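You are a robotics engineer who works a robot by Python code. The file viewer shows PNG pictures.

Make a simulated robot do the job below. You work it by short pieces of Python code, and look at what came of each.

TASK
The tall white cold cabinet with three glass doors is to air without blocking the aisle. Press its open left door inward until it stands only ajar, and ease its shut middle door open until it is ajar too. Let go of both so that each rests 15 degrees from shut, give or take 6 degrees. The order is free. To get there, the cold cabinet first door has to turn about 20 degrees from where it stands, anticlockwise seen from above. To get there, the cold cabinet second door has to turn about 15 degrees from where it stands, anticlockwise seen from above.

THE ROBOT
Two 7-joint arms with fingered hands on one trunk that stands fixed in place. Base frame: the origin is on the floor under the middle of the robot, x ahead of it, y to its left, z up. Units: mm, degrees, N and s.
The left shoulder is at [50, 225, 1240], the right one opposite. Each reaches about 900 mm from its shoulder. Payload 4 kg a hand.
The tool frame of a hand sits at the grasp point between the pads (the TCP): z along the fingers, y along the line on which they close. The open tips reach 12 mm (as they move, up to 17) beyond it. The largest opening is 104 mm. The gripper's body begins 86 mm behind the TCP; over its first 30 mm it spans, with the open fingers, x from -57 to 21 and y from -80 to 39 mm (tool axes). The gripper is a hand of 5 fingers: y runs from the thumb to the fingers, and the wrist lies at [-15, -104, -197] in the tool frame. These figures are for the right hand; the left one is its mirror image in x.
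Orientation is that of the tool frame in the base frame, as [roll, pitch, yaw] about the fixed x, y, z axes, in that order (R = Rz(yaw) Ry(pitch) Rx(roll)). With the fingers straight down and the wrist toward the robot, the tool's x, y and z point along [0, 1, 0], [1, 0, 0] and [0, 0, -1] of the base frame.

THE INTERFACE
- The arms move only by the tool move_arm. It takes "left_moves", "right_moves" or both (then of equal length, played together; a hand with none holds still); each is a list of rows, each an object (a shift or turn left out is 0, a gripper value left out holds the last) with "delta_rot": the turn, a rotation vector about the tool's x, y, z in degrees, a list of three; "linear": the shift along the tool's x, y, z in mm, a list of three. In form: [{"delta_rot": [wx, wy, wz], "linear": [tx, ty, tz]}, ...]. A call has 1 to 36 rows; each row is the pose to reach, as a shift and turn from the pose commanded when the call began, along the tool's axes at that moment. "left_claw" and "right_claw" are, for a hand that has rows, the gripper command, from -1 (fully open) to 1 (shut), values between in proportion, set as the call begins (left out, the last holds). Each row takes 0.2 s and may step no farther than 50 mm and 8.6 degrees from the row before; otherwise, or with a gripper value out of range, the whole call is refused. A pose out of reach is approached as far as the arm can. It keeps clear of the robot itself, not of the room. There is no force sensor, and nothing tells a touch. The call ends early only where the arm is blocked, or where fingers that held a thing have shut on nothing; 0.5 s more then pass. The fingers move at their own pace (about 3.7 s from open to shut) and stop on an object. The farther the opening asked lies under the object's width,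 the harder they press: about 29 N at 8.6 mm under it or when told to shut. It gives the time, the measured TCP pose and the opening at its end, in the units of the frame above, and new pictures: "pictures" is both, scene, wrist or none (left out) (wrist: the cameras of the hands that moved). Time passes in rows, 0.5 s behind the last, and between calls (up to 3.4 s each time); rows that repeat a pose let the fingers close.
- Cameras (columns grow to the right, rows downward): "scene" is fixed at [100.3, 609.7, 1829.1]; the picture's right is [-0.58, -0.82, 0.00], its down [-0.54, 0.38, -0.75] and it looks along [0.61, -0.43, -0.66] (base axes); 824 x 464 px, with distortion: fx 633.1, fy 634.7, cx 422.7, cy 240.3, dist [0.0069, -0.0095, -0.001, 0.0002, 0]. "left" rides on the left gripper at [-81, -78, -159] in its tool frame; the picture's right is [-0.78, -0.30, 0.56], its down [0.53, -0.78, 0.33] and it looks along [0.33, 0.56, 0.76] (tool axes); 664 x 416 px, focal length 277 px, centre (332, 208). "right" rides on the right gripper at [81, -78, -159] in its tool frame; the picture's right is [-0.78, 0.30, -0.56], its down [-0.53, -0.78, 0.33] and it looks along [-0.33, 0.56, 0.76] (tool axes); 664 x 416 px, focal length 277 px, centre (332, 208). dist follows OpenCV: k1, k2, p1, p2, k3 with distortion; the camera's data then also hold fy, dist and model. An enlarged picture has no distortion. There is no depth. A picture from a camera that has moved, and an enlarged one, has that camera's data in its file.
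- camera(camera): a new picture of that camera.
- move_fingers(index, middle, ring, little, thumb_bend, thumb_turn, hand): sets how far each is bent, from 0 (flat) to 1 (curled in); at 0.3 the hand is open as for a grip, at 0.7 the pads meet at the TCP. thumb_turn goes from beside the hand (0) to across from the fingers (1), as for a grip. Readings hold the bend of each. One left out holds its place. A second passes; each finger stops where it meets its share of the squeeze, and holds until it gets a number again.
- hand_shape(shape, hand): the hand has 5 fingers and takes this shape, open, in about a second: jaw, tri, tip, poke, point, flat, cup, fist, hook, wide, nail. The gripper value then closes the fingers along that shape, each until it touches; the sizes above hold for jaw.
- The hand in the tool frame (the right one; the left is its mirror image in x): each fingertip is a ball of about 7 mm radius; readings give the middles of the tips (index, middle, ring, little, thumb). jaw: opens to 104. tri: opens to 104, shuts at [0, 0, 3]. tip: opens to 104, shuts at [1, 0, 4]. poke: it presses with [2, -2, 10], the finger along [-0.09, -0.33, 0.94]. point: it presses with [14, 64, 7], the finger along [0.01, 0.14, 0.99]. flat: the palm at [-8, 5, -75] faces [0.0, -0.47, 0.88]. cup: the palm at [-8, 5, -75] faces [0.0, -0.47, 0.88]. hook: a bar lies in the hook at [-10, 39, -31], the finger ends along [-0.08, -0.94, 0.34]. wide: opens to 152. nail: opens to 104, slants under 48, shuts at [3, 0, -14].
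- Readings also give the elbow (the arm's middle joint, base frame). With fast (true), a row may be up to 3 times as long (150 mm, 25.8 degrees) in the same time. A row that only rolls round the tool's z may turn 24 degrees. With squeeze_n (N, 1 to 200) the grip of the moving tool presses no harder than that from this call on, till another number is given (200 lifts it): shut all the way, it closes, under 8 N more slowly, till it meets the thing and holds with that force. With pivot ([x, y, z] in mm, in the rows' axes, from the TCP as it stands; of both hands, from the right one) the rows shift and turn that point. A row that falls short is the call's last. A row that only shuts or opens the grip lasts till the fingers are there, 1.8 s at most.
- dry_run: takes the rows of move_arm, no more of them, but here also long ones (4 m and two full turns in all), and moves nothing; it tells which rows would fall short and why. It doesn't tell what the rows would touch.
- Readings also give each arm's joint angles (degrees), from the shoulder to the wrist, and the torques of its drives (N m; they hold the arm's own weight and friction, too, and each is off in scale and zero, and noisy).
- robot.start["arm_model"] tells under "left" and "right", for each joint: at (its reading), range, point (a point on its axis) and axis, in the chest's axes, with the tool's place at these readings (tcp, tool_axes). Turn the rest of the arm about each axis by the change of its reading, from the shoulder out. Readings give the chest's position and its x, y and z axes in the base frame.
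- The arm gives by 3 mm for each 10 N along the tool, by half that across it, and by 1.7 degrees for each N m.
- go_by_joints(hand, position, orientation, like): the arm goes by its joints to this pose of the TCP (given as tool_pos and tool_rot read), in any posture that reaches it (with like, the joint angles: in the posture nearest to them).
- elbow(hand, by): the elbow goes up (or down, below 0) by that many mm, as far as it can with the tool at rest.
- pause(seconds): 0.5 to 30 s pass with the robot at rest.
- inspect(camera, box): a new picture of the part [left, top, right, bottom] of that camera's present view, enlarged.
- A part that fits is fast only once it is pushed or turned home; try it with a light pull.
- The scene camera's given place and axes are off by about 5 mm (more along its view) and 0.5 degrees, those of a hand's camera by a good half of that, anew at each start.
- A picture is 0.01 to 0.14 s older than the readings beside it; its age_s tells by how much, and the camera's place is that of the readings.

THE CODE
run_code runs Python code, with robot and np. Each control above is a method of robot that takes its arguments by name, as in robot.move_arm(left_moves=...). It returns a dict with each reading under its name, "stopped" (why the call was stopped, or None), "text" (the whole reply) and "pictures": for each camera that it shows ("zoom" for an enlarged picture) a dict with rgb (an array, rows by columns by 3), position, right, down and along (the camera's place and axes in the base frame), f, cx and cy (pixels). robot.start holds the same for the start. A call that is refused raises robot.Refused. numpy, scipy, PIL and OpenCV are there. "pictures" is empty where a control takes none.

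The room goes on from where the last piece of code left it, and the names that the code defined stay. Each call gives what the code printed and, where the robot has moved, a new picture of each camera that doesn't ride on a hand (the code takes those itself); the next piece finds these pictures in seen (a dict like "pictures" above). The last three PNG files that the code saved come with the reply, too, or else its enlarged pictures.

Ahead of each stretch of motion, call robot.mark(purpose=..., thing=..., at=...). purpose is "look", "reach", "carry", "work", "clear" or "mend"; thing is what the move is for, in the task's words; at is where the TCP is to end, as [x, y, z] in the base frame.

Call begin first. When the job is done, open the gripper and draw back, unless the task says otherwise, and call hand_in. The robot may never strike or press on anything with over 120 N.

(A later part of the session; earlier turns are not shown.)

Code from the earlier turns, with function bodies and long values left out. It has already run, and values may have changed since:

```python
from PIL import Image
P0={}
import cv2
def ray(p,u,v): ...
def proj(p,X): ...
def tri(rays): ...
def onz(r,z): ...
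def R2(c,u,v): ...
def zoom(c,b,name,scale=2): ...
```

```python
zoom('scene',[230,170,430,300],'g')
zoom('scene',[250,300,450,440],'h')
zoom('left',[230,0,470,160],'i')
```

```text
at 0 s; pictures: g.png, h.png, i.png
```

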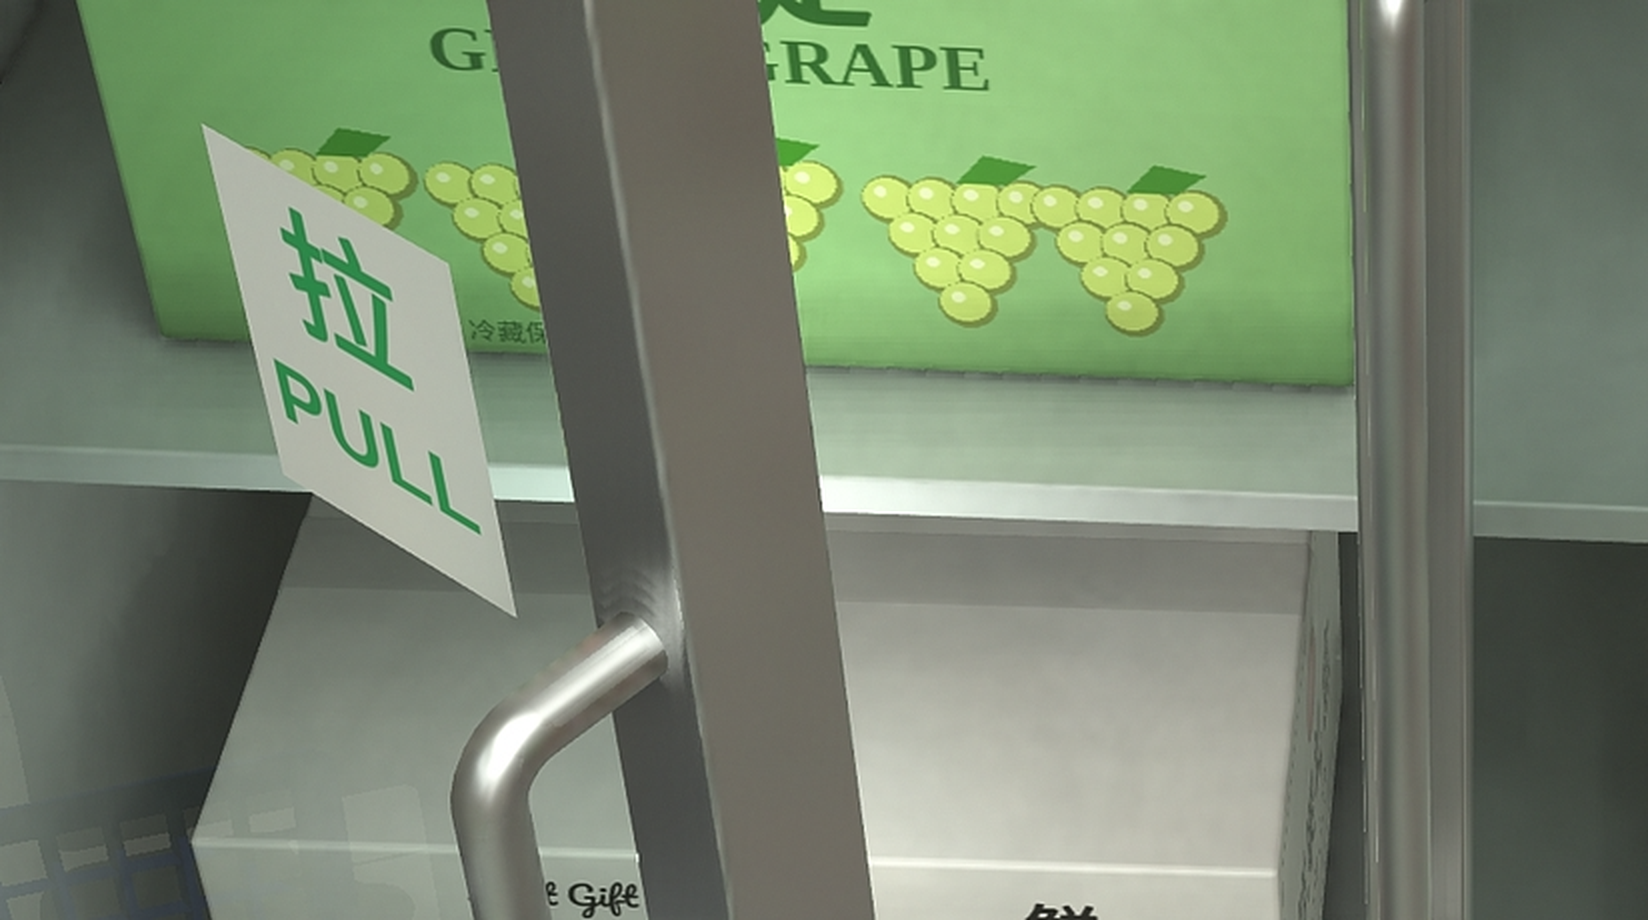

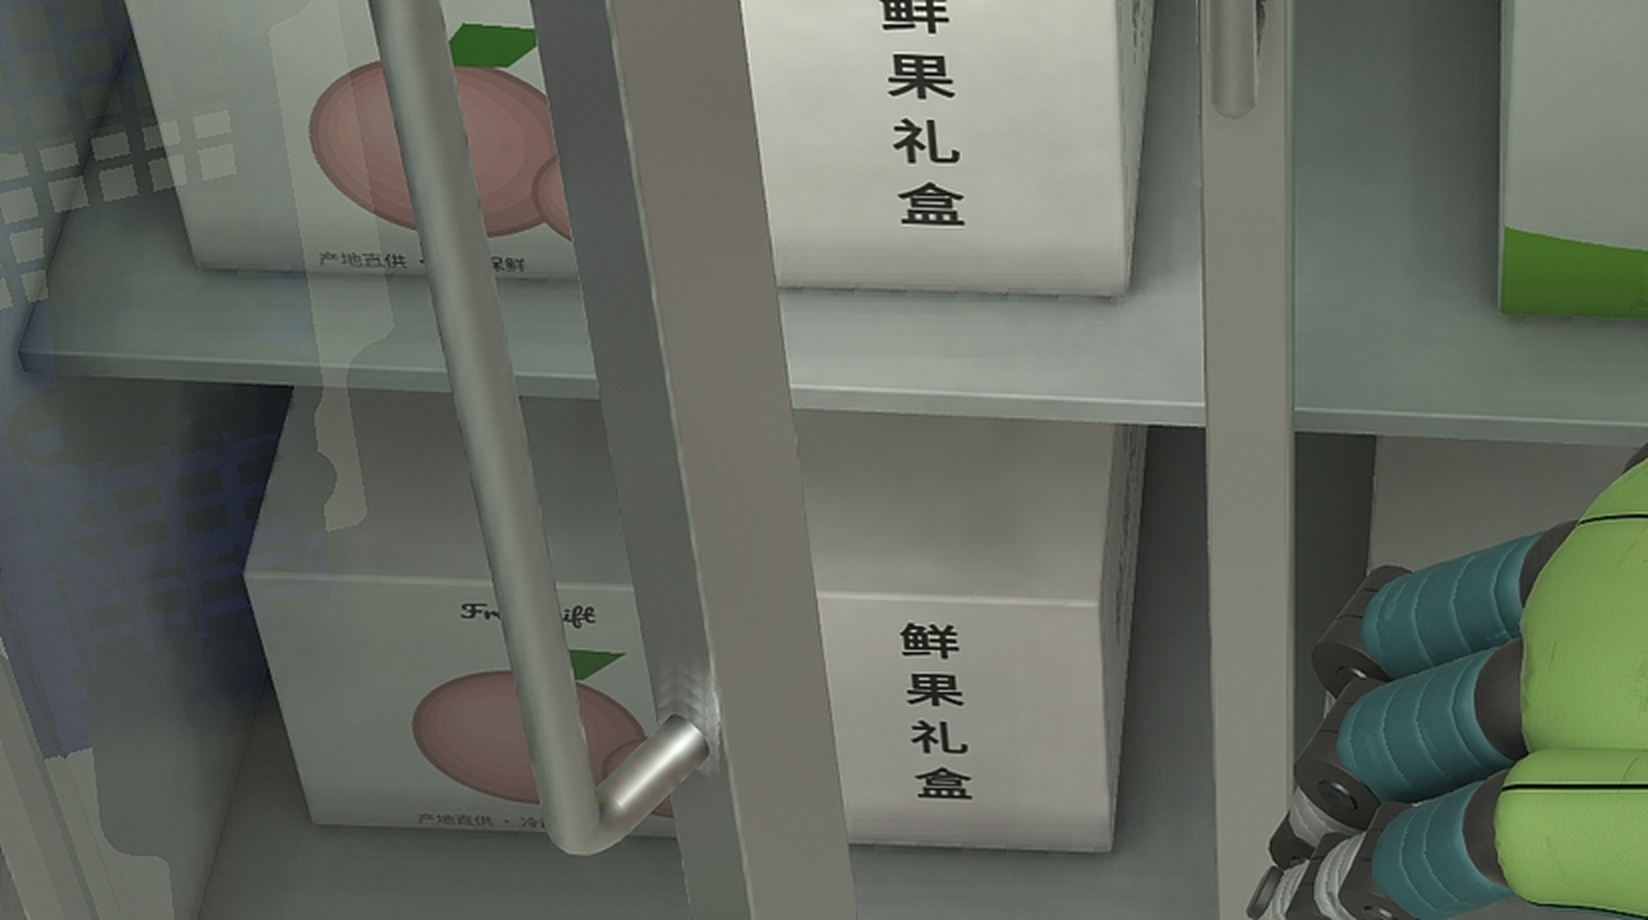

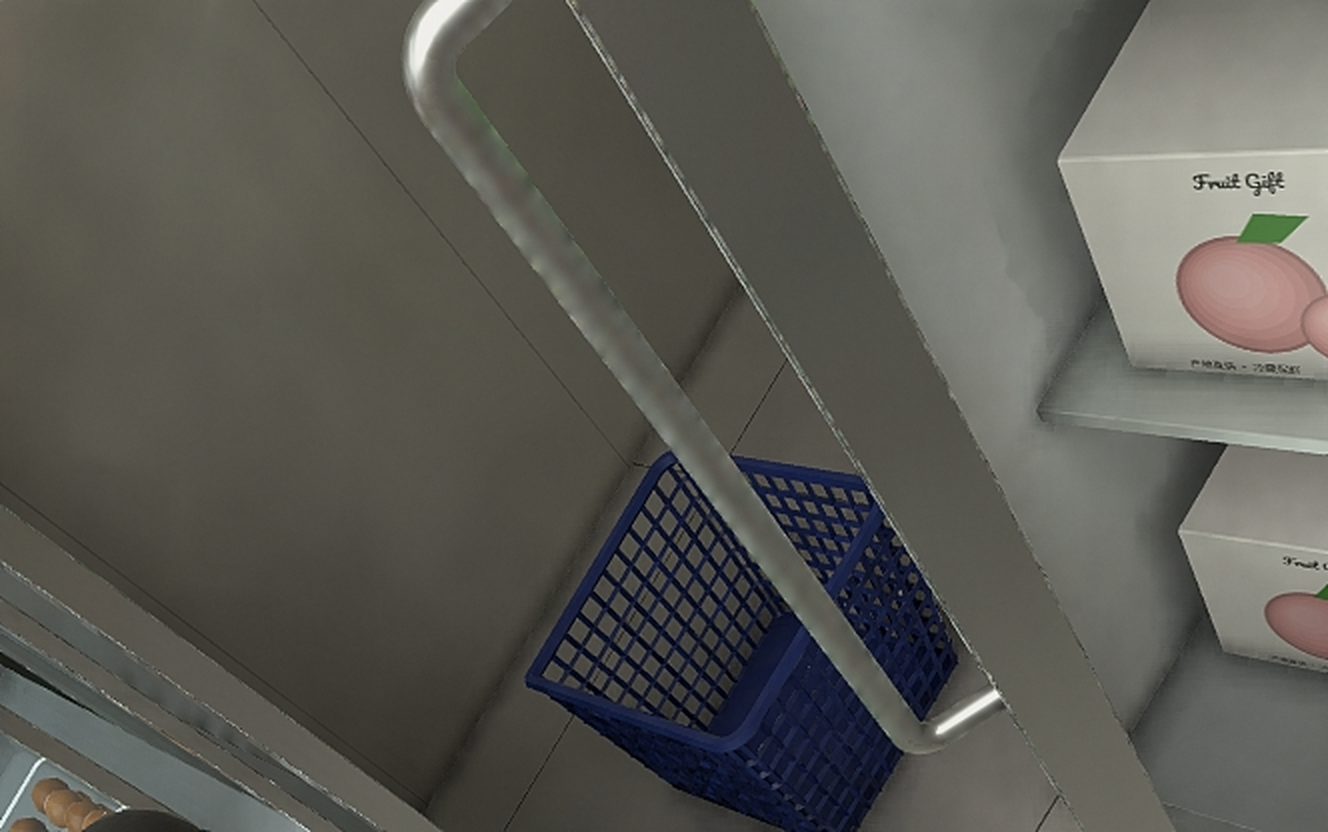

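```python
from scipy.optimize import least_squares
from scipy.spatial.transform import Rotation as Rot
camof={'scene':'scene','left':'left','right':'right','a':'right','b':'scene','c':'scene','d':'left','e':'left','f':'right','g':'scene','h':'scene','i':'left','z0':'scene','z1':'scene','z2':'right'}
obs={
'b1tl':[('d',131,156),('g',193,843)],
'b1bl':[('d',201,353),('h',200,267)],
'b2tl':[('d',247,513),('h',244,574),('a',1021,241)],
'b2bl':[('d',289,631),('h',312,823)],
'sh2':[('d',111,399),('h',20,350),('f',206,477)],
'meltl':[('d',1143,126),('b',149,287),('right',618,483)],
'melbl':[('d',1057,413),('h',1501,313),('right',563,507)],
'floor':[('e',652,743),('right',118,621)],
's1':[('f',1080,157),('z1',831,45)],'s2':[('f',1187,451),('z1',1019,51)],'s3':[('f',815,687),('z1',1004,249)],'s4':[('f',758,443),('z1',826,244)],
'Lbo':[('e',381,415),('a',381,561)],'Lbi':[('e',420,399),('a',428,588)],
'Mrail':[('e',705,196),('a',788,714)],
'Lhb':[('h',688,735),('i',1002,696)],
'Mhb':[('d',692,170),('a',1148,283)],
'Mht':[('f',778,140),('z1',684,184)],
'gbr':[('g',1352,386),('f',612,748)],
'sh1':[('scene',381,465),('f',435,88)],
}
vlines=[[('c',143,0),('scene',433,927)],[('c',1413,0),('h',856,919)],[('c',1278,0),('h',750,919)],[('scene',843,0),('h',1293,700)],[('scene',802,0),('h',1218,919)],
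 [('i',751,0),('e',420,399)],[('i',570,0),('e',381,415)],[('d',657,300),('e',665,197)],[('right',174,0),('a',381,561)],[('right',229,0),('a',428,588)],[('f',963,0),('a',790,712)],[('b',1530,97),('b',1078,870)]]
hlines=[[('c',652,262),('scene',1647,149)],[('g',0,479),('b',1390,148)],[('h',30,372),('b',1640,620)],[('e',705,196),('e',1327,389)],[('a',788,716),('right',386,830)],[('d',125,410),('d',1327,548)]]
cams=['scene','left','right']
def corr(p,c6):
    q=dict(p); B=np.stack([p['right'],p['down'],p['along']],1)
    B2=B@Rot.from_rotvec(np.radians(c6[3:])).as_matrix()
    q['right'],q['down'],q['along']=B2.T; q['position']=p['position']+B@c6[:3]; return q
names=list(obs)
def px(u,v): return u/2-0.25,v/2-0.25
X0=[tri([ray(P0[n],*px(u,v)) for n,u,v in obs[k]])[0] for k in names]
def res(x):
    C={c:x[6*i:6*i+6] for i,c in enumerate(cams)}; th=np.radians(x[18]); X=x[19:].reshape(-1,3)
    Q={n:corr(P0[n],C[camof[n]]) for n in camof}
    r=[]
    r+=list(C['scene']/[4,4,7,.4,.4,.4])
    for c in ['left','right']: r+=list(C[c]/[2.5,2.5,4,.3,.3,.3])
    for k,Xi in zip(names,X):
        for n,u,v in obs[k]:
            s=max(0.7,0.3*Q[n]['f']/P0[camof[n]]['f'])*(2 if k in('Lhb','Mhb','Mht') else 1)
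            r+=list((proj(Q[n],Xi)[0]-px(u,v))/s)
    r.append(X[names.index('floor')][2]/1)
    for L,dv in [(vlines,[0,0,1]),(hlines,[np.cos(th),np.sin(th),0])]:
        for (n1,u1,v1),(n2,u2,v2) in L:
            d1=ray(Q[n1],*px(u1,v1))[1]; d2=ray(Q[n2],*px(u2,v2))[1]
            nn=np.cross(d1,dv); nn/=np.linalg.norm(nn)
            r.append(nn@d2*P0[camof[n1]]['f']/0.8)
    return np.array(r)
x0=np.r_[np.zeros(18),51,np.ravel(X0)]
s=least_squares(res,x0,loss='soft_l1')
np.set_printoptions(precision=2,suppress=True,linewidth=150)
print(s.x[:18].reshape(3,6),s.x[18]); 
PT=dict(zip(names,s.x[19:].reshape(-1,3)))
for k in PT: print(k,PT[k])
print(res(s.x))
CC={c:s.x[6*i:6*i+6] for i,c in enumerate(cams)}
Q0={n:corr(P0[n],CC[camof[n]]) for n in camof}
TH=s.x[18]
```

```text
[[-1.2  -1.86  1.01  0.05  0.07 -0.13]
 [ 0.5   0.42  1.75 -0.21 -0.01  0.14]
 [ 0.03  0.17 -2.21 -0.01  0.13 -0.21]] 51.59684309994397
b1tl [1258.98  339.97  692.46]
b1bl [1251.61  340.95  502.26]
b2tl [1271.29  352.48  277.24]
b2bl [1267.61  354.24   84.81]
sh2 [1262.66  416.09  491.04]
meltl [928.07 -77.52 696.99]
melbl [929.68 -79.53 498.25]
floor [400.33 245.37  -0.01]
s1 [ 795.41   69.76 1304.96]
s2 [ 750.92   14.6  1304.88]
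s3 [ 749.04   15.18 1215.2 ]
s4 [ 794.48   69.87 1214.22]
Lbo [680.13 378.67  83.74]
Lbi [691.49 346.42  75.36]
Mrail [809.23 109.91 112.69]
Lhb [693.02 382.58 896.79]
Mhb [817.51 122.26 898.05]
Mht [ 818.27  122.16 1250.65]
gbr [1010.22   13.01  914.77]
sh1 [1259.2   413.88  917.55]
[ -0.3   -0.46   0.14   0.13   0.17  -0.32   0.2    0.17   0.44  -0.69  -0.03   0.48   0.01   0.07  -0.55  -0.04   0.44  -0.68  -0.     0.03   0.
  -0.02   0.03   0.83  -0.03  -0.52   0.06   0.46   0.47   0.54  41.92 -63.93  -0.02  -0.13   0.02   0.07   0.07  -1.57  -0.14   0.26  -0.54   0.31
   0.13  -0.23   0.04   0.82   0.31  -1.04  -0.13   0.48  -0.14  -0.77  -0.19   1.84  -0.17  -0.2   -0.06   0.68  -0.05   0.     0.03  -0.1    0.15
   0.01  -0.12   0.34   0.26  -0.08   0.02   0.52  -0.18   0.05  -0.    -0.32   0.35   0.29   0.05  -0.43   0.12   0.1    0.02  -0.15  -0.4   -0.33
  -0.05   0.65   0.04   0.13  -0.02  -0.18   0.06   0.05   0.03  -0.08  -0.32   0.07   0.03  -0.63  -0.05  -0.17  -0.17   0.1   -0.11  -1.03  -0.42
   0.18  -0.01   0.21  -0.21  -0.56   0.41   0.04  -0.56   0.05  -0.11  -0.19   0.12   0.01  -3.37   0.83  -0.29  -0.2   -0.34   0.69  -0.22]
at 0 s; pictures: none, as the robot has not moved
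```

```python
obs['b2tl']=obs['b2tl'][:2]; obs['b2bl'].append(('a',1021,241))
s=least_squares(res,s.x,loss='soft_l1')
PT=dict(zip(names,s.x[19:].reshape(-1,3)))
CC={c:s.x[6*i:6*i+6] for i,c in enumerate(cams)}
Q0={n:corr(P0[n],CC[camof[n]]) for n in camof}
TH=s.x[18]; print(TH,CC)
A=np.array([np.cos(np.radians(TH)),np.sin(np.radians(TH)),0]) # along the front to the left
N=np.array([-A[1],A[0],0]) # outward
O=np.r_[(PT['Mhb'][:2]+PT['Mht'][:2])/2,0]
def cab(X): X=np.array(X)-O; return np.array([X@A,X@N,X[2]])
def w(a,n,z): return O+a*A+n*N+[0,0,z]
for k in PT: print(k,PT[k],cab(PT[k]))
def rr(n,u,v): return ray(Q0[n],*px(u,v))
def onpl(r,n0=0):
    o,d=r; return cab(o+d*((O+N*n0-o)@N)/(d@N))
print('M stile left/right',onpl(rr('h',1205,400)),onpl(rr('h',1287,400)),onpl(rr('d',657,300)),onpl(rr('d',729,300)))
print('M hinge stile',onpl(rr('b',1484,68)),onpl(rr('b',1530,97)),'R stile',onpl(rr('b',1558,115)),onpl(rr('b',1599,143)),'R handle',onpl(rr('b',1440,372)))
for n0 in (-35,-40): print('cab side',onpl(rr('c',143,0),n0),onpl(rr('c',297,0),n0))
for z in (75,80): print('L bottom inner',z,cab(onz(rr('a',428,588),z)),cab(onz(rr('a',381,561),z)),cab(onz(rr('a',462,552),z)),cab(onz(rr('a',818,205),z)),cab(onz(rr('a',835,186),z)))
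print('rail', cab(onz(rr('a',457,546),112)),cab(onz(rr('a',815,197),112)))
print('L sticker',[cab(onz(rr('g',*p),z)) for p,z in [((202,123),1305),((448,264),1305),((517,618),1215),((283,473),1215)]])
print('L handle top attach',cab(onz(rr('g',643,640),1250.6)))
# handle axes as vertical lines
def vline(obsl):
    Am=[];b=[]
    for n,u,v in obsl:
        o,d=rr(n,u,v); nn=np.array([-d[1],d[0]]); nn/=np.linalg.norm(nn); Am.append(nn); b.append(nn@o[:2])
    x=np.linalg.lstsq(np.array(Am),np.array(b),rcond=None)[0]
    return np.r_[x,0],np.array(Am)@x-b
MH,e=vline([('g',1401,600),('d',632,100),('f',490,293),('f',265,595)]); print('M bar',MH,cab(MH),e)
LH,e=vline([('g',505,880),('h',485,400),('i',560,245),('i',800,592),('right',141,40)]); print('L bar',LH,cab(LH),e)
Lo,e=vline([('g',650,400),('i',735,268),('a',345,280)]); print('L outer edge',Lo,cab(Lo),e)
Li,e=vline([('g',809,400),('i',900,292),('a',416,280)]); print('L inner edge',Li,cab(Li),e)
print('bar width',onpl(rr('g',1375,600),42),onpl(rr('g',1427,600),42),onpl(rr('d',609,100),42),onpl(rr('d',655,100),42))
print('shoulders',cab([50,225,1240]),cab([50,-225,1240]),'tcp',cab(robot.start['left_tool_pos']),cab(robot.start['right_tool_pos']),'elbows',cab(robot.start['left_elbow']),cab(robot.start['right_elbow']), 'base',cab([0,0,0]))
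```

```text
51.59776404551738 {'scene': array([-1.05, -1.46,  0.5 ,  0.06,  0.06, -0.13]), 'left': array([ 0.23,  0.57,  2.48, -0.2 ,  0.04,  0.15]), 'right': array([ 0.37,  0.38, -1.65, -0.02,  0.09, -0.23])}
b1tl [1261.11  339.79  690.27] [ 445.71 -211.72  690.27]
b1bl [1254.14  340.69  499.22] [ 442.08 -205.7   499.22]
b2tl [1275.65  352.13  272.39] [ 464.41 -215.45  272.39]
b2bl [1274.85  353.07   73.51] [ 464.65 -214.24   73.51]
sh2 [1263.53  416.21  489.59] [ 507.1  -166.15  489.59]
meltl [928.77 -78.1  695.77] [ -88.22 -210.86  695.77]
melbl [930.74 -80.41 496.22] [ -88.81 -213.84  496.22]
floor [400.12 244.98   0.01] [-163.42  404.11    0.01]
s1 [ 795.77   69.49 1304.49] [ -55.18  -14.96 1304.49]
s2 [ 751.16   14.32 1304.47] [-126.12  -14.26 1304.47]
s3 [ 749.3    14.9  1214.79] [-126.82  -12.45 1214.79]
s4 [ 794.83   69.61 1213.72] [ -55.67  -14.15 1213.72]
Lbo [679.32 377.86  85.72] [114.15 267.85  85.72]
Lbi [690.67 345.67  77.29] [ 95.98 238.96  77.29]
Mrail [808.33 109.59 114.31] [-15.95   0.11 114.31]
Lhb [693.21 382.69 896.04] [126.56 259.97 896.04]
Mhb [817.96 122.12 897.13] [ -0.15   0.35 897.13]
Mht [ 818.69  121.92 1250.12] [   0.15   -0.35 1250.12]
gbr [1010.63   12.84  914.08] [  33.9  -218.53  914.08]
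sh1 [1259.91  414.19  916.42] [ 503.27 -164.57  916.42]
M stile left/right [ 13.41  -0.   707.63] [-14.04  -0.   709.58] [ 12.86  -0.   827.19] [-14.27   0.   828.95]
M hinge stile [-692.99   -0.   1101.39] [-720.6    -0.   1084.74] R stile [-737.75    0.   1074.24] [-763.65    0.   1057.61] R handle [-753.04    0.    894.39]
cab side [ 572.23  -35.   1473.64] [ 521.45  -35.   1474.79]
cab side [ 575.77  -40.   1471.66] [ 524.69  -40.   1472.81]
L bottom inner 75 [ 96.31 239.07  75.  ] [116.51 268.48  75.  ] [124.82 220.32  75.  ] [468.16 -26.24  75.  ] [491.02 -40.92  75.  ]
L bottom inner 80 [ 94.95 239.01  80.  ] [115.14 268.28  80.  ] [123.32 220.28  80.  ] [465.34 -25.42  80.  ] [488.15 -39.87  80.  ]
rail [118.6  223.18 112.  ] [455.32 -17.28 112.  ]
L sticker [array([ 221.55,  177.18, 1305.  ]), array([ 164.04,  217.85, 1305.  ]), array([ 163.62,  218.54, 1215.  ]), array([ 221.46,  177.61, 1215.  ])]
L handle top attach [ 125.63  260.52 1250.6 ]
M bar [789.1  146.04   0.  ] [ 0.67 37.82  0.  ] [ 0.87 -1.34  0.51  0.11]
L bar [681.41 421.06   0.  ] [149.3  293.05   0.  ] [-0.02 -0.28  2.11 -1.68 -0.27]
L outer edge [679.75 378.85   0.  ] [115.19 268.14   0.  ] [ 0.36 -0.51  0.32]
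L inner edge [689.89 343.87   0.  ] [ 94.08 238.46   0.  ] [ 0.23 -0.32  0.19]
bar width [   6.01   42.   1064.56] [  -7.04   42.   1065.23] [  7.44  42.   972.24] [ -7.07  42.   971.47]
shoulders [-396.56  666.08 1240.  ] [-749.21  386.55 1240.  ] tcp [-113.91  526.33 1264.6 ] [-227.7    91.47 1219.4 ] elbows [-178.5   908.22 1367.6 ] [-598.55   71.87 1241.5 ] base [-603.95  565.5     0.  ]
at 0 s; pictures: none, as the robot has not moved
```

```python
from scipy.spatial.transform import Slerp
print('green cabinet corner',cab(onz(rr('left',803,465),0)),cab(onz(rr('left',597,830),0)),cab(onz(rr('a',205,168),0)),'grey thing',cab(onz(rr('left',905,795),0)))
UP=np.array([0,0,1.])
def Rof(rpy): return Rot.from_euler('xyz',rpy,degrees=True).as_matrix()
def Rside(phi):
    c,s_=np.cos(np.radians(phi)),np.sin(np.radians(phi))
    z=-N*c+A*s_; x=-UP; return np.stack([x,np.cross(z,x),z],1)
CMD={h:(np.array(robot.start[h+'_tool_pos'],float),Rof(robot.start[h+'_tool_rot'])) for h in('left','right')}
def rows(h,poses,frm=None):
    p0,R0=frm or CMD[h]
    return [{'linear':(R0.T@(p-p0)).round(2).tolist(),'delta_rot':np.degrees(Rot.from_matrix(R0.T@R).as_rotvec()).round(3).tolist()} for p,R in poses]
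def steps(h,poses):
    L=[CMD[h]]+poses
    return max(np.linalg.norm(b[0]-a[0]) for a,b in zip(L,L[1:])),max(np.degrees(Rot.from_matrix(a[1].T@b[1]).magnitude()) for a,b in zip(L,L[1:]))
def ease(t): return t*t*(3-2*t)
def bez(P,t):
    P=[np.array(p,float) for p in P]
    while len(P)>1: P=[a*(1-t)+b*t for a,b in zip(P,P[1:])]
    return P[0]
def curve(P,R0,R1,n,rend=1.0):
    sl=Slerp([0,1],Rot.from_matrix([R0,R1]))
    return [(bez(P,ease(i/n)),sl(ease(min(1,i/n/rend))).as_matrix()) for i in range(1,n+1)]
def Rz(d): return Rot.from_euler('z',d,degrees=True).as_matrix()
def swing(pose,H,deg):
    p,R=pose; return (H+Rz(deg)@(p-H),Rz(deg)@R)
HM=w(-718,-8,0); HL=w(493,-8,0)
Rg=Rside(10); pg=w(0.5,38.5,1150)+Rg[:,2]*6
ppre=pg-Rg[:,2]*65
reachR=curve([CMD['right'][0],w(-200,160,1205),w(-40,165,1150),ppre],CMD['right'][1],Rg,19,0.97)
print(steps('right',reachR))
def report(h,poses):
    m=1 if h=='right' else -1
    S=np.array([50,-225*m,1240.])
    box=np.array([[x*m,y,z] for x in(-58,24) for y in(-68,74) for z in(-129,11)])
    for p,R in poses:
        W=p+R@[-15*m,-104,-197]; d=np.linalg.norm(W-S); u=(W-S)/d
        l=(350.6**2-330.6**2+d*d)/(2*d); r=np.sqrt(max(0,350.6**2-l*l)); e=-N+u*(N@u); e/=np.linalg.norm(e)
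        print(cab(p).round(),'wrist',cab(W).round(),round(d),'worst elbow',cab(S+u*l+e*r).round(),'box min n',round(min(cab(p+R@b)[1] for b in box)))
report('right',[CMD['right']]+reachR)
pull=[swing((pg,Rg),HM,15*ease(i/5)) for i in range(0,6)]
report('right',pull)
r=robot.dry_run(right_moves=rows('right',reachR+pull)); print(r)
# left
nl=A*np.sin(np.radians(35.2))+N*np.cos(np.radians(35.2))
pc=np.r_[PT['Lhb'][:2],1350]
Rl=Rside(-30)
reachL=curve([CMD['left'][0],w(-40,510,1300),pc+nl*150,pc+nl*45],CMD['left'][1],Rl,19,0.95)
print(steps('left',reachL)); report('left',reachL)
push=[(swing((pc+nl*11,Rl),HL,20*i/4)[0],Rl) for i in range(5)]
report('left',push)
r=robot.dry_run(left_moves=rows('left',reachL+push)); print(r)
```

```text
green cabinet corner [462.28 424.52   0.  ] [ 431.07 1571.32    0.  ] [460.06 408.34   0.  ] grey thing [-115.03  925.86    0.  ]
(np.float64(23.511435423371797), np.float64(7.880334036752946))
[-228.   91. 1219.] wrist [-324.  132. 1417.] 526 worst elbow [-623.   64. 1292.] box min n 4
[-227.   93. 1219.] wrist [-323.  135. 1416.] 525 worst elbow [-622.   64. 1293.] box min n 5
[-225.   98. 1218.] wrist [-320.  146. 1414.] 521 worst elbow [-618.   66. 1293.] box min n 10
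[-220.  104. 1216.] wrist [-315.  163. 1410.] 517 worst elbow [-610.   69. 1294.] box min n 17
[-213.  112. 1213.] wrist [-307.  183. 1403.] 513 worst elbow [-600.   74. 1295.] box min n 27
[-203.  121. 1209.] wrist [-296.  206. 1393.] 511 worst elbow [-586.   81. 1295.] box min n 37
[-189.  129. 1204.] wrist [-283.  230. 1380.] 512 worst elbow [-570.   90. 1294.] box min n 49
[-172.  136. 1197.] wrist [-266.  253. 1363.] 516 worst elbow [-551.  102. 1290.] box min n 61
[-152.  142. 1190.] wrist [-248.  274. 1342.] 523 worst elbow [-532.  115. 1284.] box min n 72
[-131.  145. 1183.] wrist [-230.  291. 1320.] 534 worst elbow [-514.  129. 1276.] box min n 83
[-109.  145. 1176.] wrist [-211.  304. 1295.] 547 worst elbow [-499.  143. 1266.] box min n 92
[ -87.  143. 1169.] wrist [-194.  311. 1270.] 561 worst elbow [-486.  156. 1254.] box min n 99
[ -67.  139. 1163.] wrist [-180.  313. 1246.] 574 worst elbow [-476.  167. 1243.] box min n 104
[ -49.  133. 1158.] wrist [-168.  310. 1224.] 587 worst elbow [-469.  176. 1232.] box min n 101
[ -35.  125. 1154.] wrist [-159.  304. 1205.] 597 worst elbow [-465.  182. 1223.] box min n 96
[ -25.  117. 1152.] wrist [-153.  296. 1189.] 605 worst elbow [-463.  185. 1216.] box min n 90
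[ -17.  109. 1151.] wrist [-150.  287. 1177.] 611 worst elbow [-463.  187. 1210.] box min n 84
[ -13.  103. 1150.] wrist [-148.  280. 1169.] 615 worst elbow [-463.  187. 1206.] box min n 79
[ -10.   98. 1150.] wrist [-147.  274. 1165.] 617 worst elbow [-463.  187. 1205.] box min n 76
[ -10.   97. 1150.] wrist [-146.  273. 1165.] 618 worst elbow [-463.  187. 1204.] box min n 74
[   2.   33. 1150.] wrist [-135.  209. 1165.] 644 worst elbow [-463.  188. 1205.] box min n 10
[   0.   52. 1150.] wrist [-141.  224. 1165.] 634 worst elbow [-467.  182. 1205.] box min n 28
[  -5.   99. 1150.] wrist [-157.  261. 1165.] 609 worst elbow [-474.  173. 1205.] box min n 70
[ -16.  153. 1150.] wrist [-180.  304. 1165.] 580 worst elbow [-478.  167. 1204.] box min n 120
[ -28.  199. 1150.] wrist [-201.  338. 1165.] 555 worst elbow [-480.  165. 1203.] box min n 162
[ -33.  217. 1150.] wrist [-211.  352. 1165.] 545 worst elbow [-481.  164. 1203.] box min n 179
{'stopped': None, 'text': 'every row is in reach\nright fingertips at the last pose, as now bent (base frame): [[644.0, 286.0, 1143.0], [645.0, 287.0, 1160.0], [641.0, 288.0, 1177.0], [622.0, 291.0, 1192.0], [616.0, 173.0, 1149.0]]', 'every row is in reach': '', 'right fingertips at the last pose, as now bent (base frame)': [[644.0, 286.0, 1143.0], [645.0, 287.0, 1160.0], [641.0, 288.0, 1177.0], [622.0, 291.0, 1192.0], [616.0, 173.0, 1149.0]], 'pictures': {}}
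(np.float64(38.427007252678955), np.float64(7.4594235547048005))
[-112.  526. 1265.] wrist [-192.  594. 1462.] 311 worst elbow [-328.  331. 1315.] box min n 467
[-107.  525. 1268.] wrist [-183.  599. 1464.] 317 worst elbow [-319.  334. 1321.] box min n 466
[ -97.  522. 1272.] wrist [-167.  607. 1466.] 328 worst elbow [-306.  340. 1329.] box min n 462
[ -82.  517. 1277.] wrist [-145.  615. 1468.] 343 worst elbow [-288.  347. 1338.] box min n 457
[ -63.  509. 1284.] wrist [-116.  623. 1468.] 364 worst elbow [-268.  357. 1344.] box min n 449
[ -38.  498. 1291.] wrist [ -81.  630. 1466.] 390 worst elbow [-246.  369. 1348.] box min n 438
[  -9.  484. 1299.] wrist [ -42.  633. 1462.] 419 worst elbow [-223.  381. 1349.] box min n 424
[  22.  467. 1308.] wrist [  -1.  633. 1455.] 451 worst elbow [-202.  395. 1346.] box min n 408
[  54.  448. 1316.] wrist [  40.  630. 1446.] 484 worst elbow [-182.  408. 1341.] box min n 389
[  85.  427. 1324.] wrist [  78.  622. 1433.] 514 worst elbow [-165.  420. 1334.] box min n 369
[ 112.  405. 1332.] wrist [ 111.  611. 1419.] 541 worst elbow [-151.  431. 1326.] box min n 349
[ 134.  383. 1338.] wrist [ 138.  597. 1403.] 563 worst elbow [-141.  440. 1318.] box min n 329
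[ 149.  362. 1342.] wrist [ 156.  581. 1386.] 578 worst elbow [-134.  444. 1309.] box min n 310
[ 158.  344. 1346.] wrist [ 167.  565. 1371.] 587 worst elbow [-133.  444. 1301.] box min n 293
[ 162.  328. 1348.] wrist [ 171.  550. 1357.] 590 worst elbow [-134.  440. 1294.] box min n 279
[ 161.  314. 1349.] wrist [ 169.  538. 1345.] 590 worst elbow [-139.  433. 1288.] box min n 267
[ 157.  305. 1350.] wrist [ 166.  528. 1338.] 587 worst elbow [-144.  427. 1284.] box min n 258
[ 154.  299. 1350.] wrist [ 162.  521. 1335.] 585 worst elbow [-148.  422. 1282.] box min n 252
[ 153.  297. 1350.] wrist [ 161.  519. 1335.] 584 worst elbow [-150.  420. 1282.] box min n 250
[ 133.  269. 1350.] wrist [ 141.  492. 1335.] 573 worst elbow [-172.  400. 1280.] box min n 222
[ 110.  237. 1350.] wrist [ 119.  459. 1335.] 563 worst elbow [-197.  380. 1277.] box min n 190
[  90.  202. 1350.] wrist [  99.  425. 1335.] 559 worst elbow [-221.  365. 1274.] box min n 156
[  73.  166. 1350.] wrist [  82.  389. 1335.] 561 worst elbow [-240.  354. 1271.] box min n 120
[  60.  129. 1350.] wrist [  68.  352. 1335.] 569 worst elbow [-256.  346. 1269.] box min n 83
{'stopped': None, 'text': 'every row is in reach\nleft fingertips at the last pose, as now bent (base frame): [[808.0, 266.0, 1359.0], [810.0, 265.0, 1342.0], [809.0, 269.0, 1324.0], [800.0, 286.0, 1309.0], [699.0, 224.0, 1352.0]]', 'every row is in reach': '', 'left fingertips at the last pose, as now bent (base frame)': [[808.0, 266.0, 1359.0], [810.0, 265.0, 1342.0], [809.0, 269.0, 1324.0], [800.0, 286.0, 1309.0], [699.0, 224.0, 1352.0]], 'pictures': {}}
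at 0 s; pictures: scene
```

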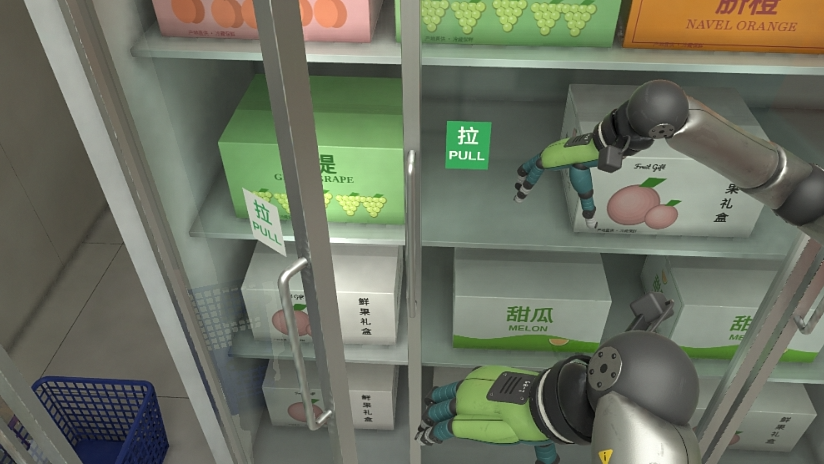

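```python
def go(h,poses,claw=None,**kw):
    a={h+'_moves':rows(h,poses)}
    if claw is not None: a[h+'_claw']=claw
    r=robot.move_arm(**a,**kw)
    CMD[h]=poses[-1]
    p=np.array(r[h+'_tool_pos']);R=Rof(r[h+'_tool_rot'])
    print('stopped',r['stopped'],'t',r['time_s'],'tcp',cab(p),'cmd',cab(poses[-1][0]),'rot err',np.degrees(Rot.from_matrix(poses[-1][1].T@R).as_rotvec()),'width',r[h+'_width'],'elbow',cab(r[h+'_elbow']),r[h+'_joint angles'],r[h+'_joint torques'])
    return r
def save(p,name):
    im=Image.fromarray(p['rgb']); im.resize((im.width*2,im.height*2),Image.LANCZOS).save(name+'.png')
def overlay(p,c,segs,name):
    q=corr(p,CC[c]); im=cv2.resize(p['rgb'],None,fx=2,fy=2,interpolation=cv2.INTER_CUBIC).copy()
    for a,b in segs:
        X=np.linspace(a,b,40); X=X[(X-q['position'])@q['along']>20]
        for u,v in proj(q,X) if len(X) else []:
            if abs(u)<3000 and abs(v)<3000: cv2.circle(im,(int(round(u*2+.5)),int(round(v*2+.5))),2,(255,0,0),-1)
    Image.fromarray(im).save(name+'.png'); return q
robot.mark(purpose='reach',thing='handle of the cold cabinet middle door',at=pg.round(1).tolist())
r=go('right',reachR,claw=-0.15,pictures='wrist')
print(r['text'])
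overlay(r['pictures']['right'],'right',[(w(.5,38.5,897),w(.5,38.5,1250)),(w(13.5,0,900),w(13.5,0,1400)),(w(-14,0,900),w(-14,0,1400))],'r1');
```

```text
stopped None t 4.2 tcp [ -10.25   95.65 1149.  ] cmd [  -9.75   96.6  1150.  ] rot err [ 0.2  -0.2   0.35] width 59.4 elbow [-463.01  186.95 1195.4 ] [82.2, -13.4, -92.9, 56.1, -8.8, -61.7, 6.0] [14.14, -0.51, 7.89, 0.32, -1.39, -0.1, 0.02]
time_s: 4.2
left_tool_pos: [335.1, 359.7, 1264.7]
left_tool_rot: [-179.9, -0.1, 110.8]
left_width: 103.7
left_shape: jaw
left_bend: [0.3, 0.3, 0.3, 0.3, 0.3, 0.97]
left_fingertips: [[-6.0, 58.4, 2.6], [11.0, 58.3, 4.7], [28.5, 59.9, 0.4], [42.1, 57.2, -19.3], [-0.3, -59.3, 1.7]]
left_joint angles: [31.0, 112.6, 10.1, 133.1, 101.5, -87.3, 61.9]
left_joint torques: [3.13, 9.71, 6.0, -4.37, -0.48, 0.44, -0.08]
left_elbow: [-4.3, 546.3, 1367.6]
right_tool_pos: [737.0, 173.4, 1149.0]
right_tool_rot: [60.4, 89.6, 31.8]
right_width: 59.4
right_shape: jaw
right_bend: [0.47, 0.47, 0.47, 0.47, 0.48, 1.0]
right_fingertips: [[6.7, 36.2, 3.9], [-10.6, 36.4, 3.1], [-27.1, 37.8, 0.2], [-42.2, 39.9, -12.3], [0.5, -37.8, 2.3]]
right_joint angles: [82.2, -13.4, -92.9, 56.1, -8.8, -61.7, 6.0]
right_joint torques: [14.14, -0.51, 7.89, 0.32, -1.39, -0.1, 0.02]
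right_elbow: [384.2, -124.7, 1195.4]
right joints allow a turn about the tool's z of: [40.0, -40.0]
chest position: [0.5, -0.1, 1240.1]
chest axes: [[1.0, 0.0, 0.0], [0.0, 1.0, 0.0], [0.0, 0.0, 1.0]]
at 4 s; pictures: scene, r1.png
```

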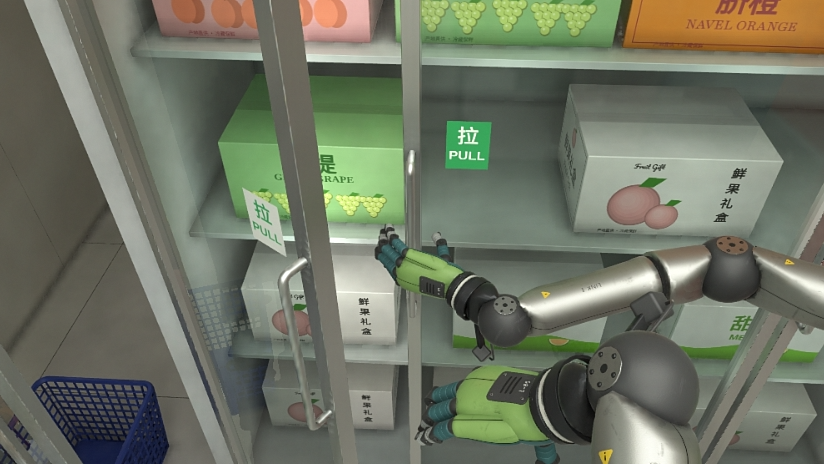

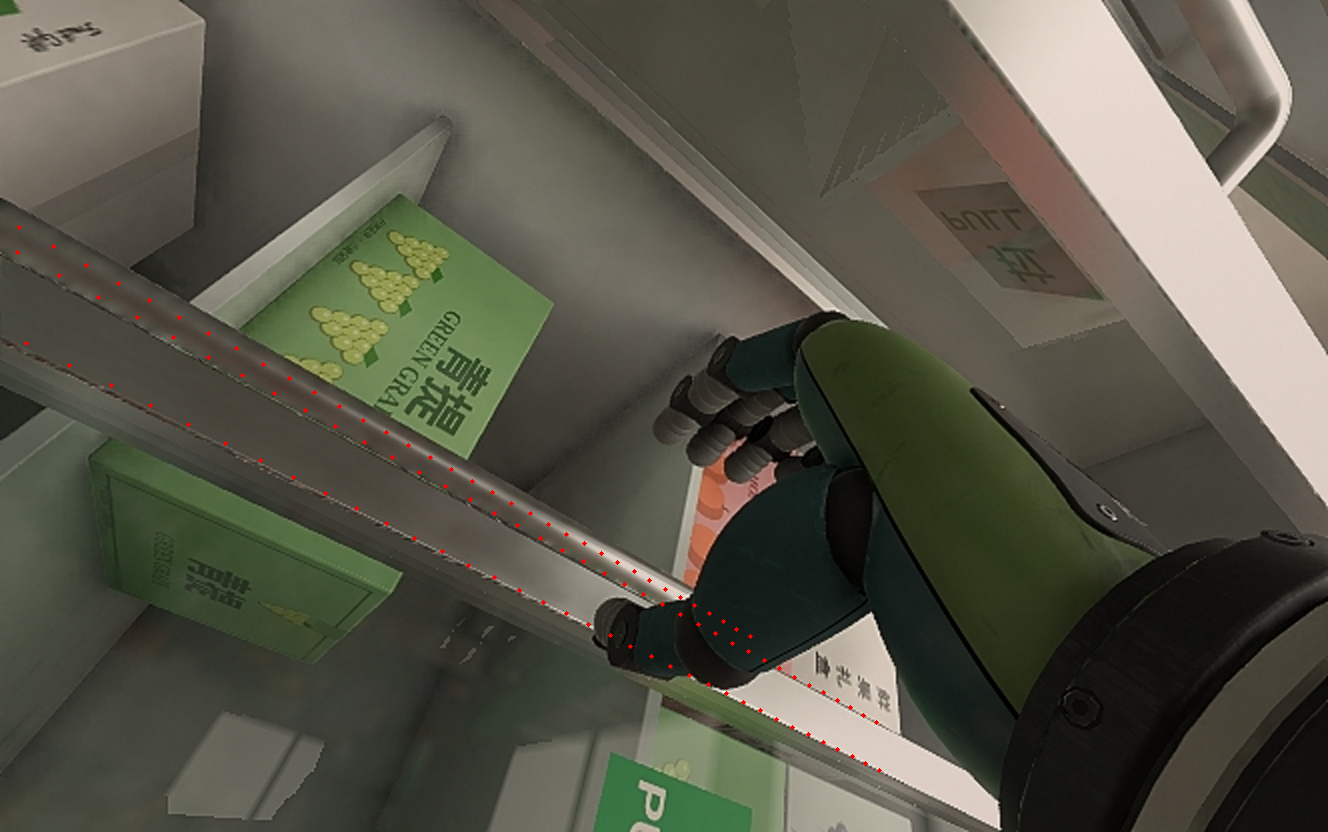

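```python
r=go('right',curve([ppre,pg],Rg,Rg,5))
r=go('right',[(pg,Rg)],claw=1,pictures='wrist')
print(r['right_fingertips'],r['right_bend'])
overlay(r['pictures']['right'],'right',[(w(.5,38.5,897),w(.5,38.5,1250))],'r2');
zoom('scene',[350,170,490,270],'s2');
```

```text
stopped None t 5.6 tcp [   0.09   31.24 1147.3 ] cmd [   1.54   32.59 1150.  ] rot err [ 0.2  -0.2   0.35] width 59.4 elbow [-462.4   189.23 1197.  ] [82.3, -13.3, -91.9, 45.1, -10.0, -50.6, 7.3] [14.83, 0.25, 7.0, 0.66, -1.34, -0.19, -0.03]
stopped None t 8.5 tcp [   0.81   30.66 1147.7 ] cmd [   1.54   32.59 1150.  ] rot err [ 0.3  -0.39 -0.32] width 0.0 elbow [-462.4   189.23 1197.  ] [82.4, -13.3, -92.0, 44.9, -9.8, -50.4, 6.8] [16.06, -1.35, 7.4, 1.54, -1.39, 0.06, 0.16]
[[5.8, 2.6, 4.3], [-10.5, 1.3, 1.6], [-27.1, 5.0, -0.5], [-43.3, 10.3, -12.8], [-0.1, -7.9, 2.0]] [0.71, 0.72, 0.71, 0.7, 0.68, 1.0]
at 9 s; pictures: scene, r2.png, s2.png
```

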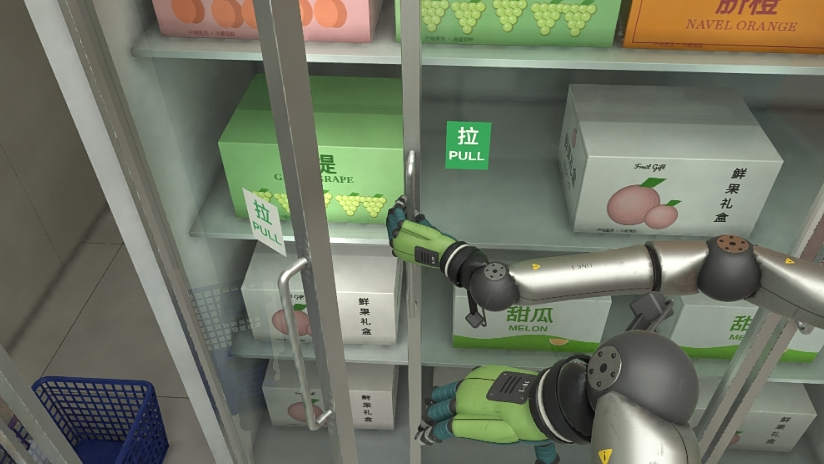

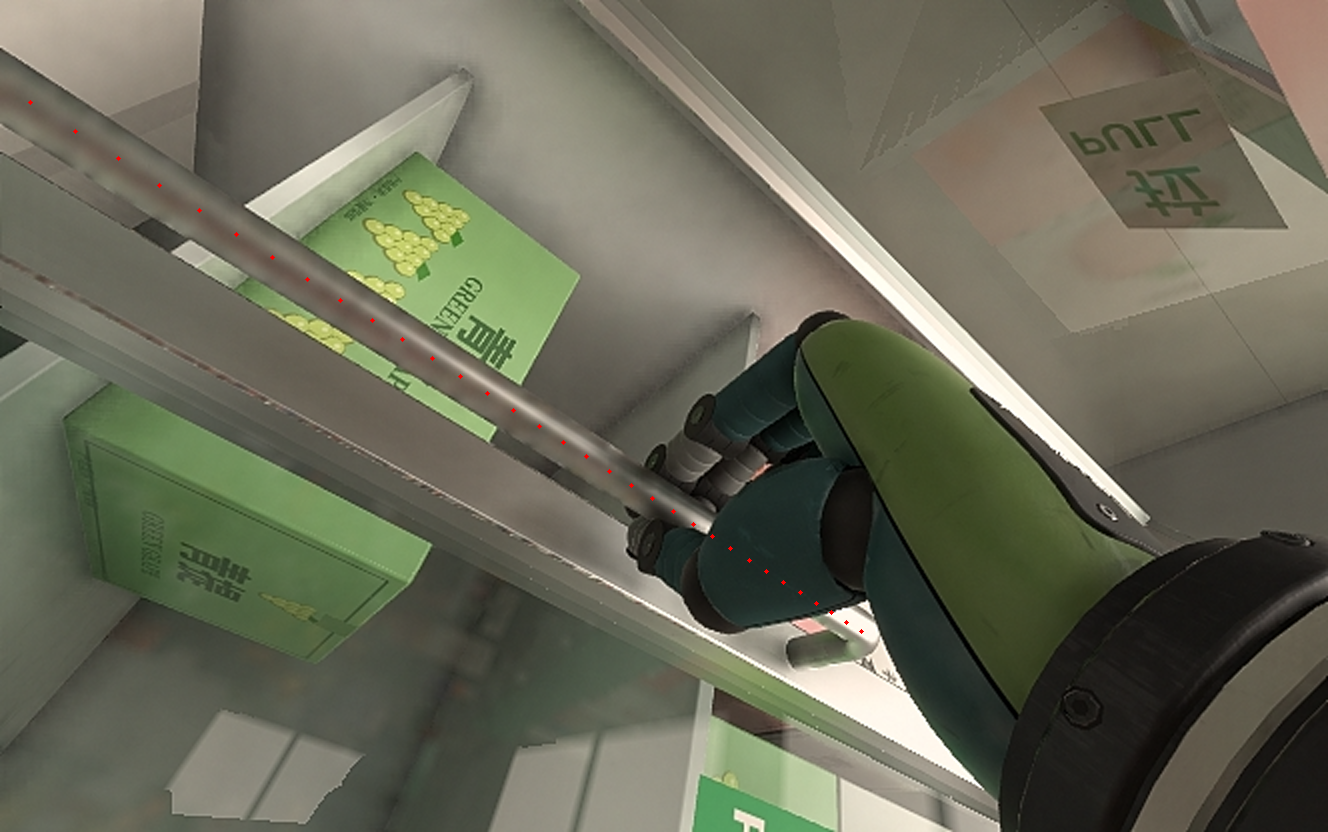

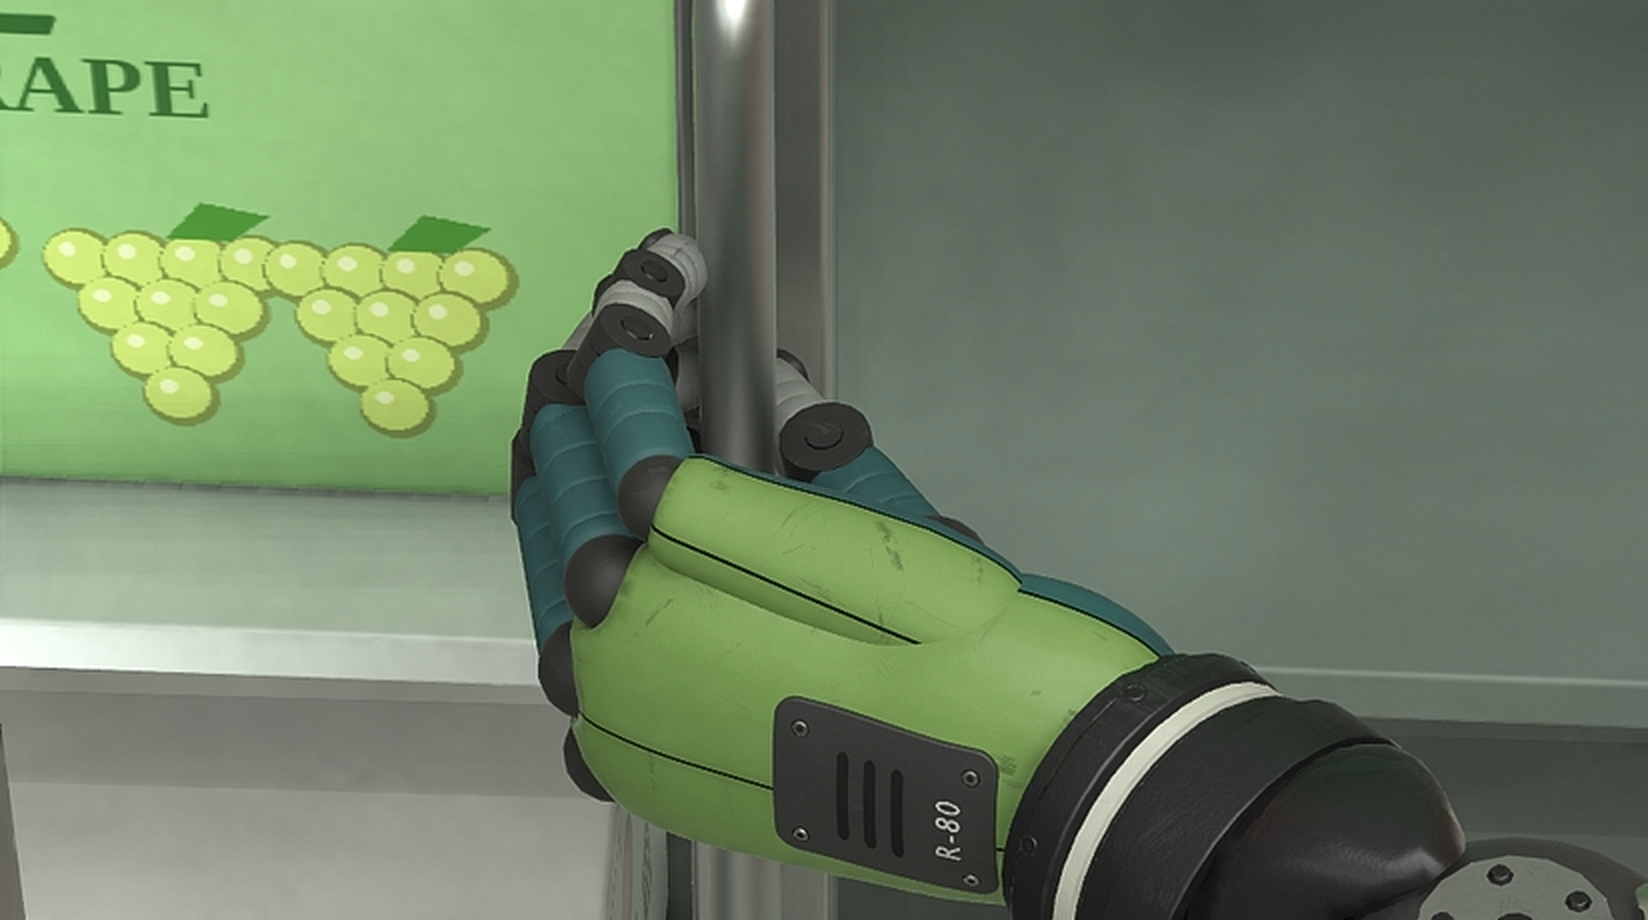

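```python
pull=[swing((pg,Rg),HM,15.2*ease(i/18)) for i in range(1,19)]
robot.mark(purpose='work',thing='cold cabinet middle door',at=pull[-1][0].round(1).tolist())
r=go('right',pull,pictures='both')
print(r['right_fingertips'],r['right_bend'])
def sw(p,H,d): return H+Rz(d)@(p-H)
def Msegs(d): 
    S=[(w(.5,38.5,897),w(.5,38.5,1250)),(w(13.5,0,600),w(13.5,0,1700)),(w(-14,0,600),w(-14,0,1700)),(PT['s1'],PT['s2']),(PT['s3'],PT['s4'])]
    return [(sw(a,HM,d),sw(b,HM,d)) for a,b in S]
overlay(r['pictures']['right'],'right',Msegs(15),'r3');
overlay(r['pictures']['scene'],'scene',Msegs(15),'s3');
```

```text
stopped None t 12.6 tcp [ -32.55  221.66 1147.4 ] cmd [ -34.27  219.83 1150.  ] rot err [-0.   -0.16 -0.37] width 0.0 elbow [-483.71  166.21 1175.4 ] [79.1, -8.7, -91.2, 80.7, -11.2, -65.9, 1.0] [12.14, 1.33, 10.07, 1.06, -1.42, -1.31, 0.22]
[[5.5, 4.5, 4.0], [-11.3, 1.9, 2.7], [-27.1, 5.0, -0.5], [-43.3, 10.3, -12.8], [-0.1, -7.9, 2.0]] [0.71, 0.72, 0.71, 0.7, 0.68, 1.0]
at 13 s; pictures: scene, r3.png, s3.png
```

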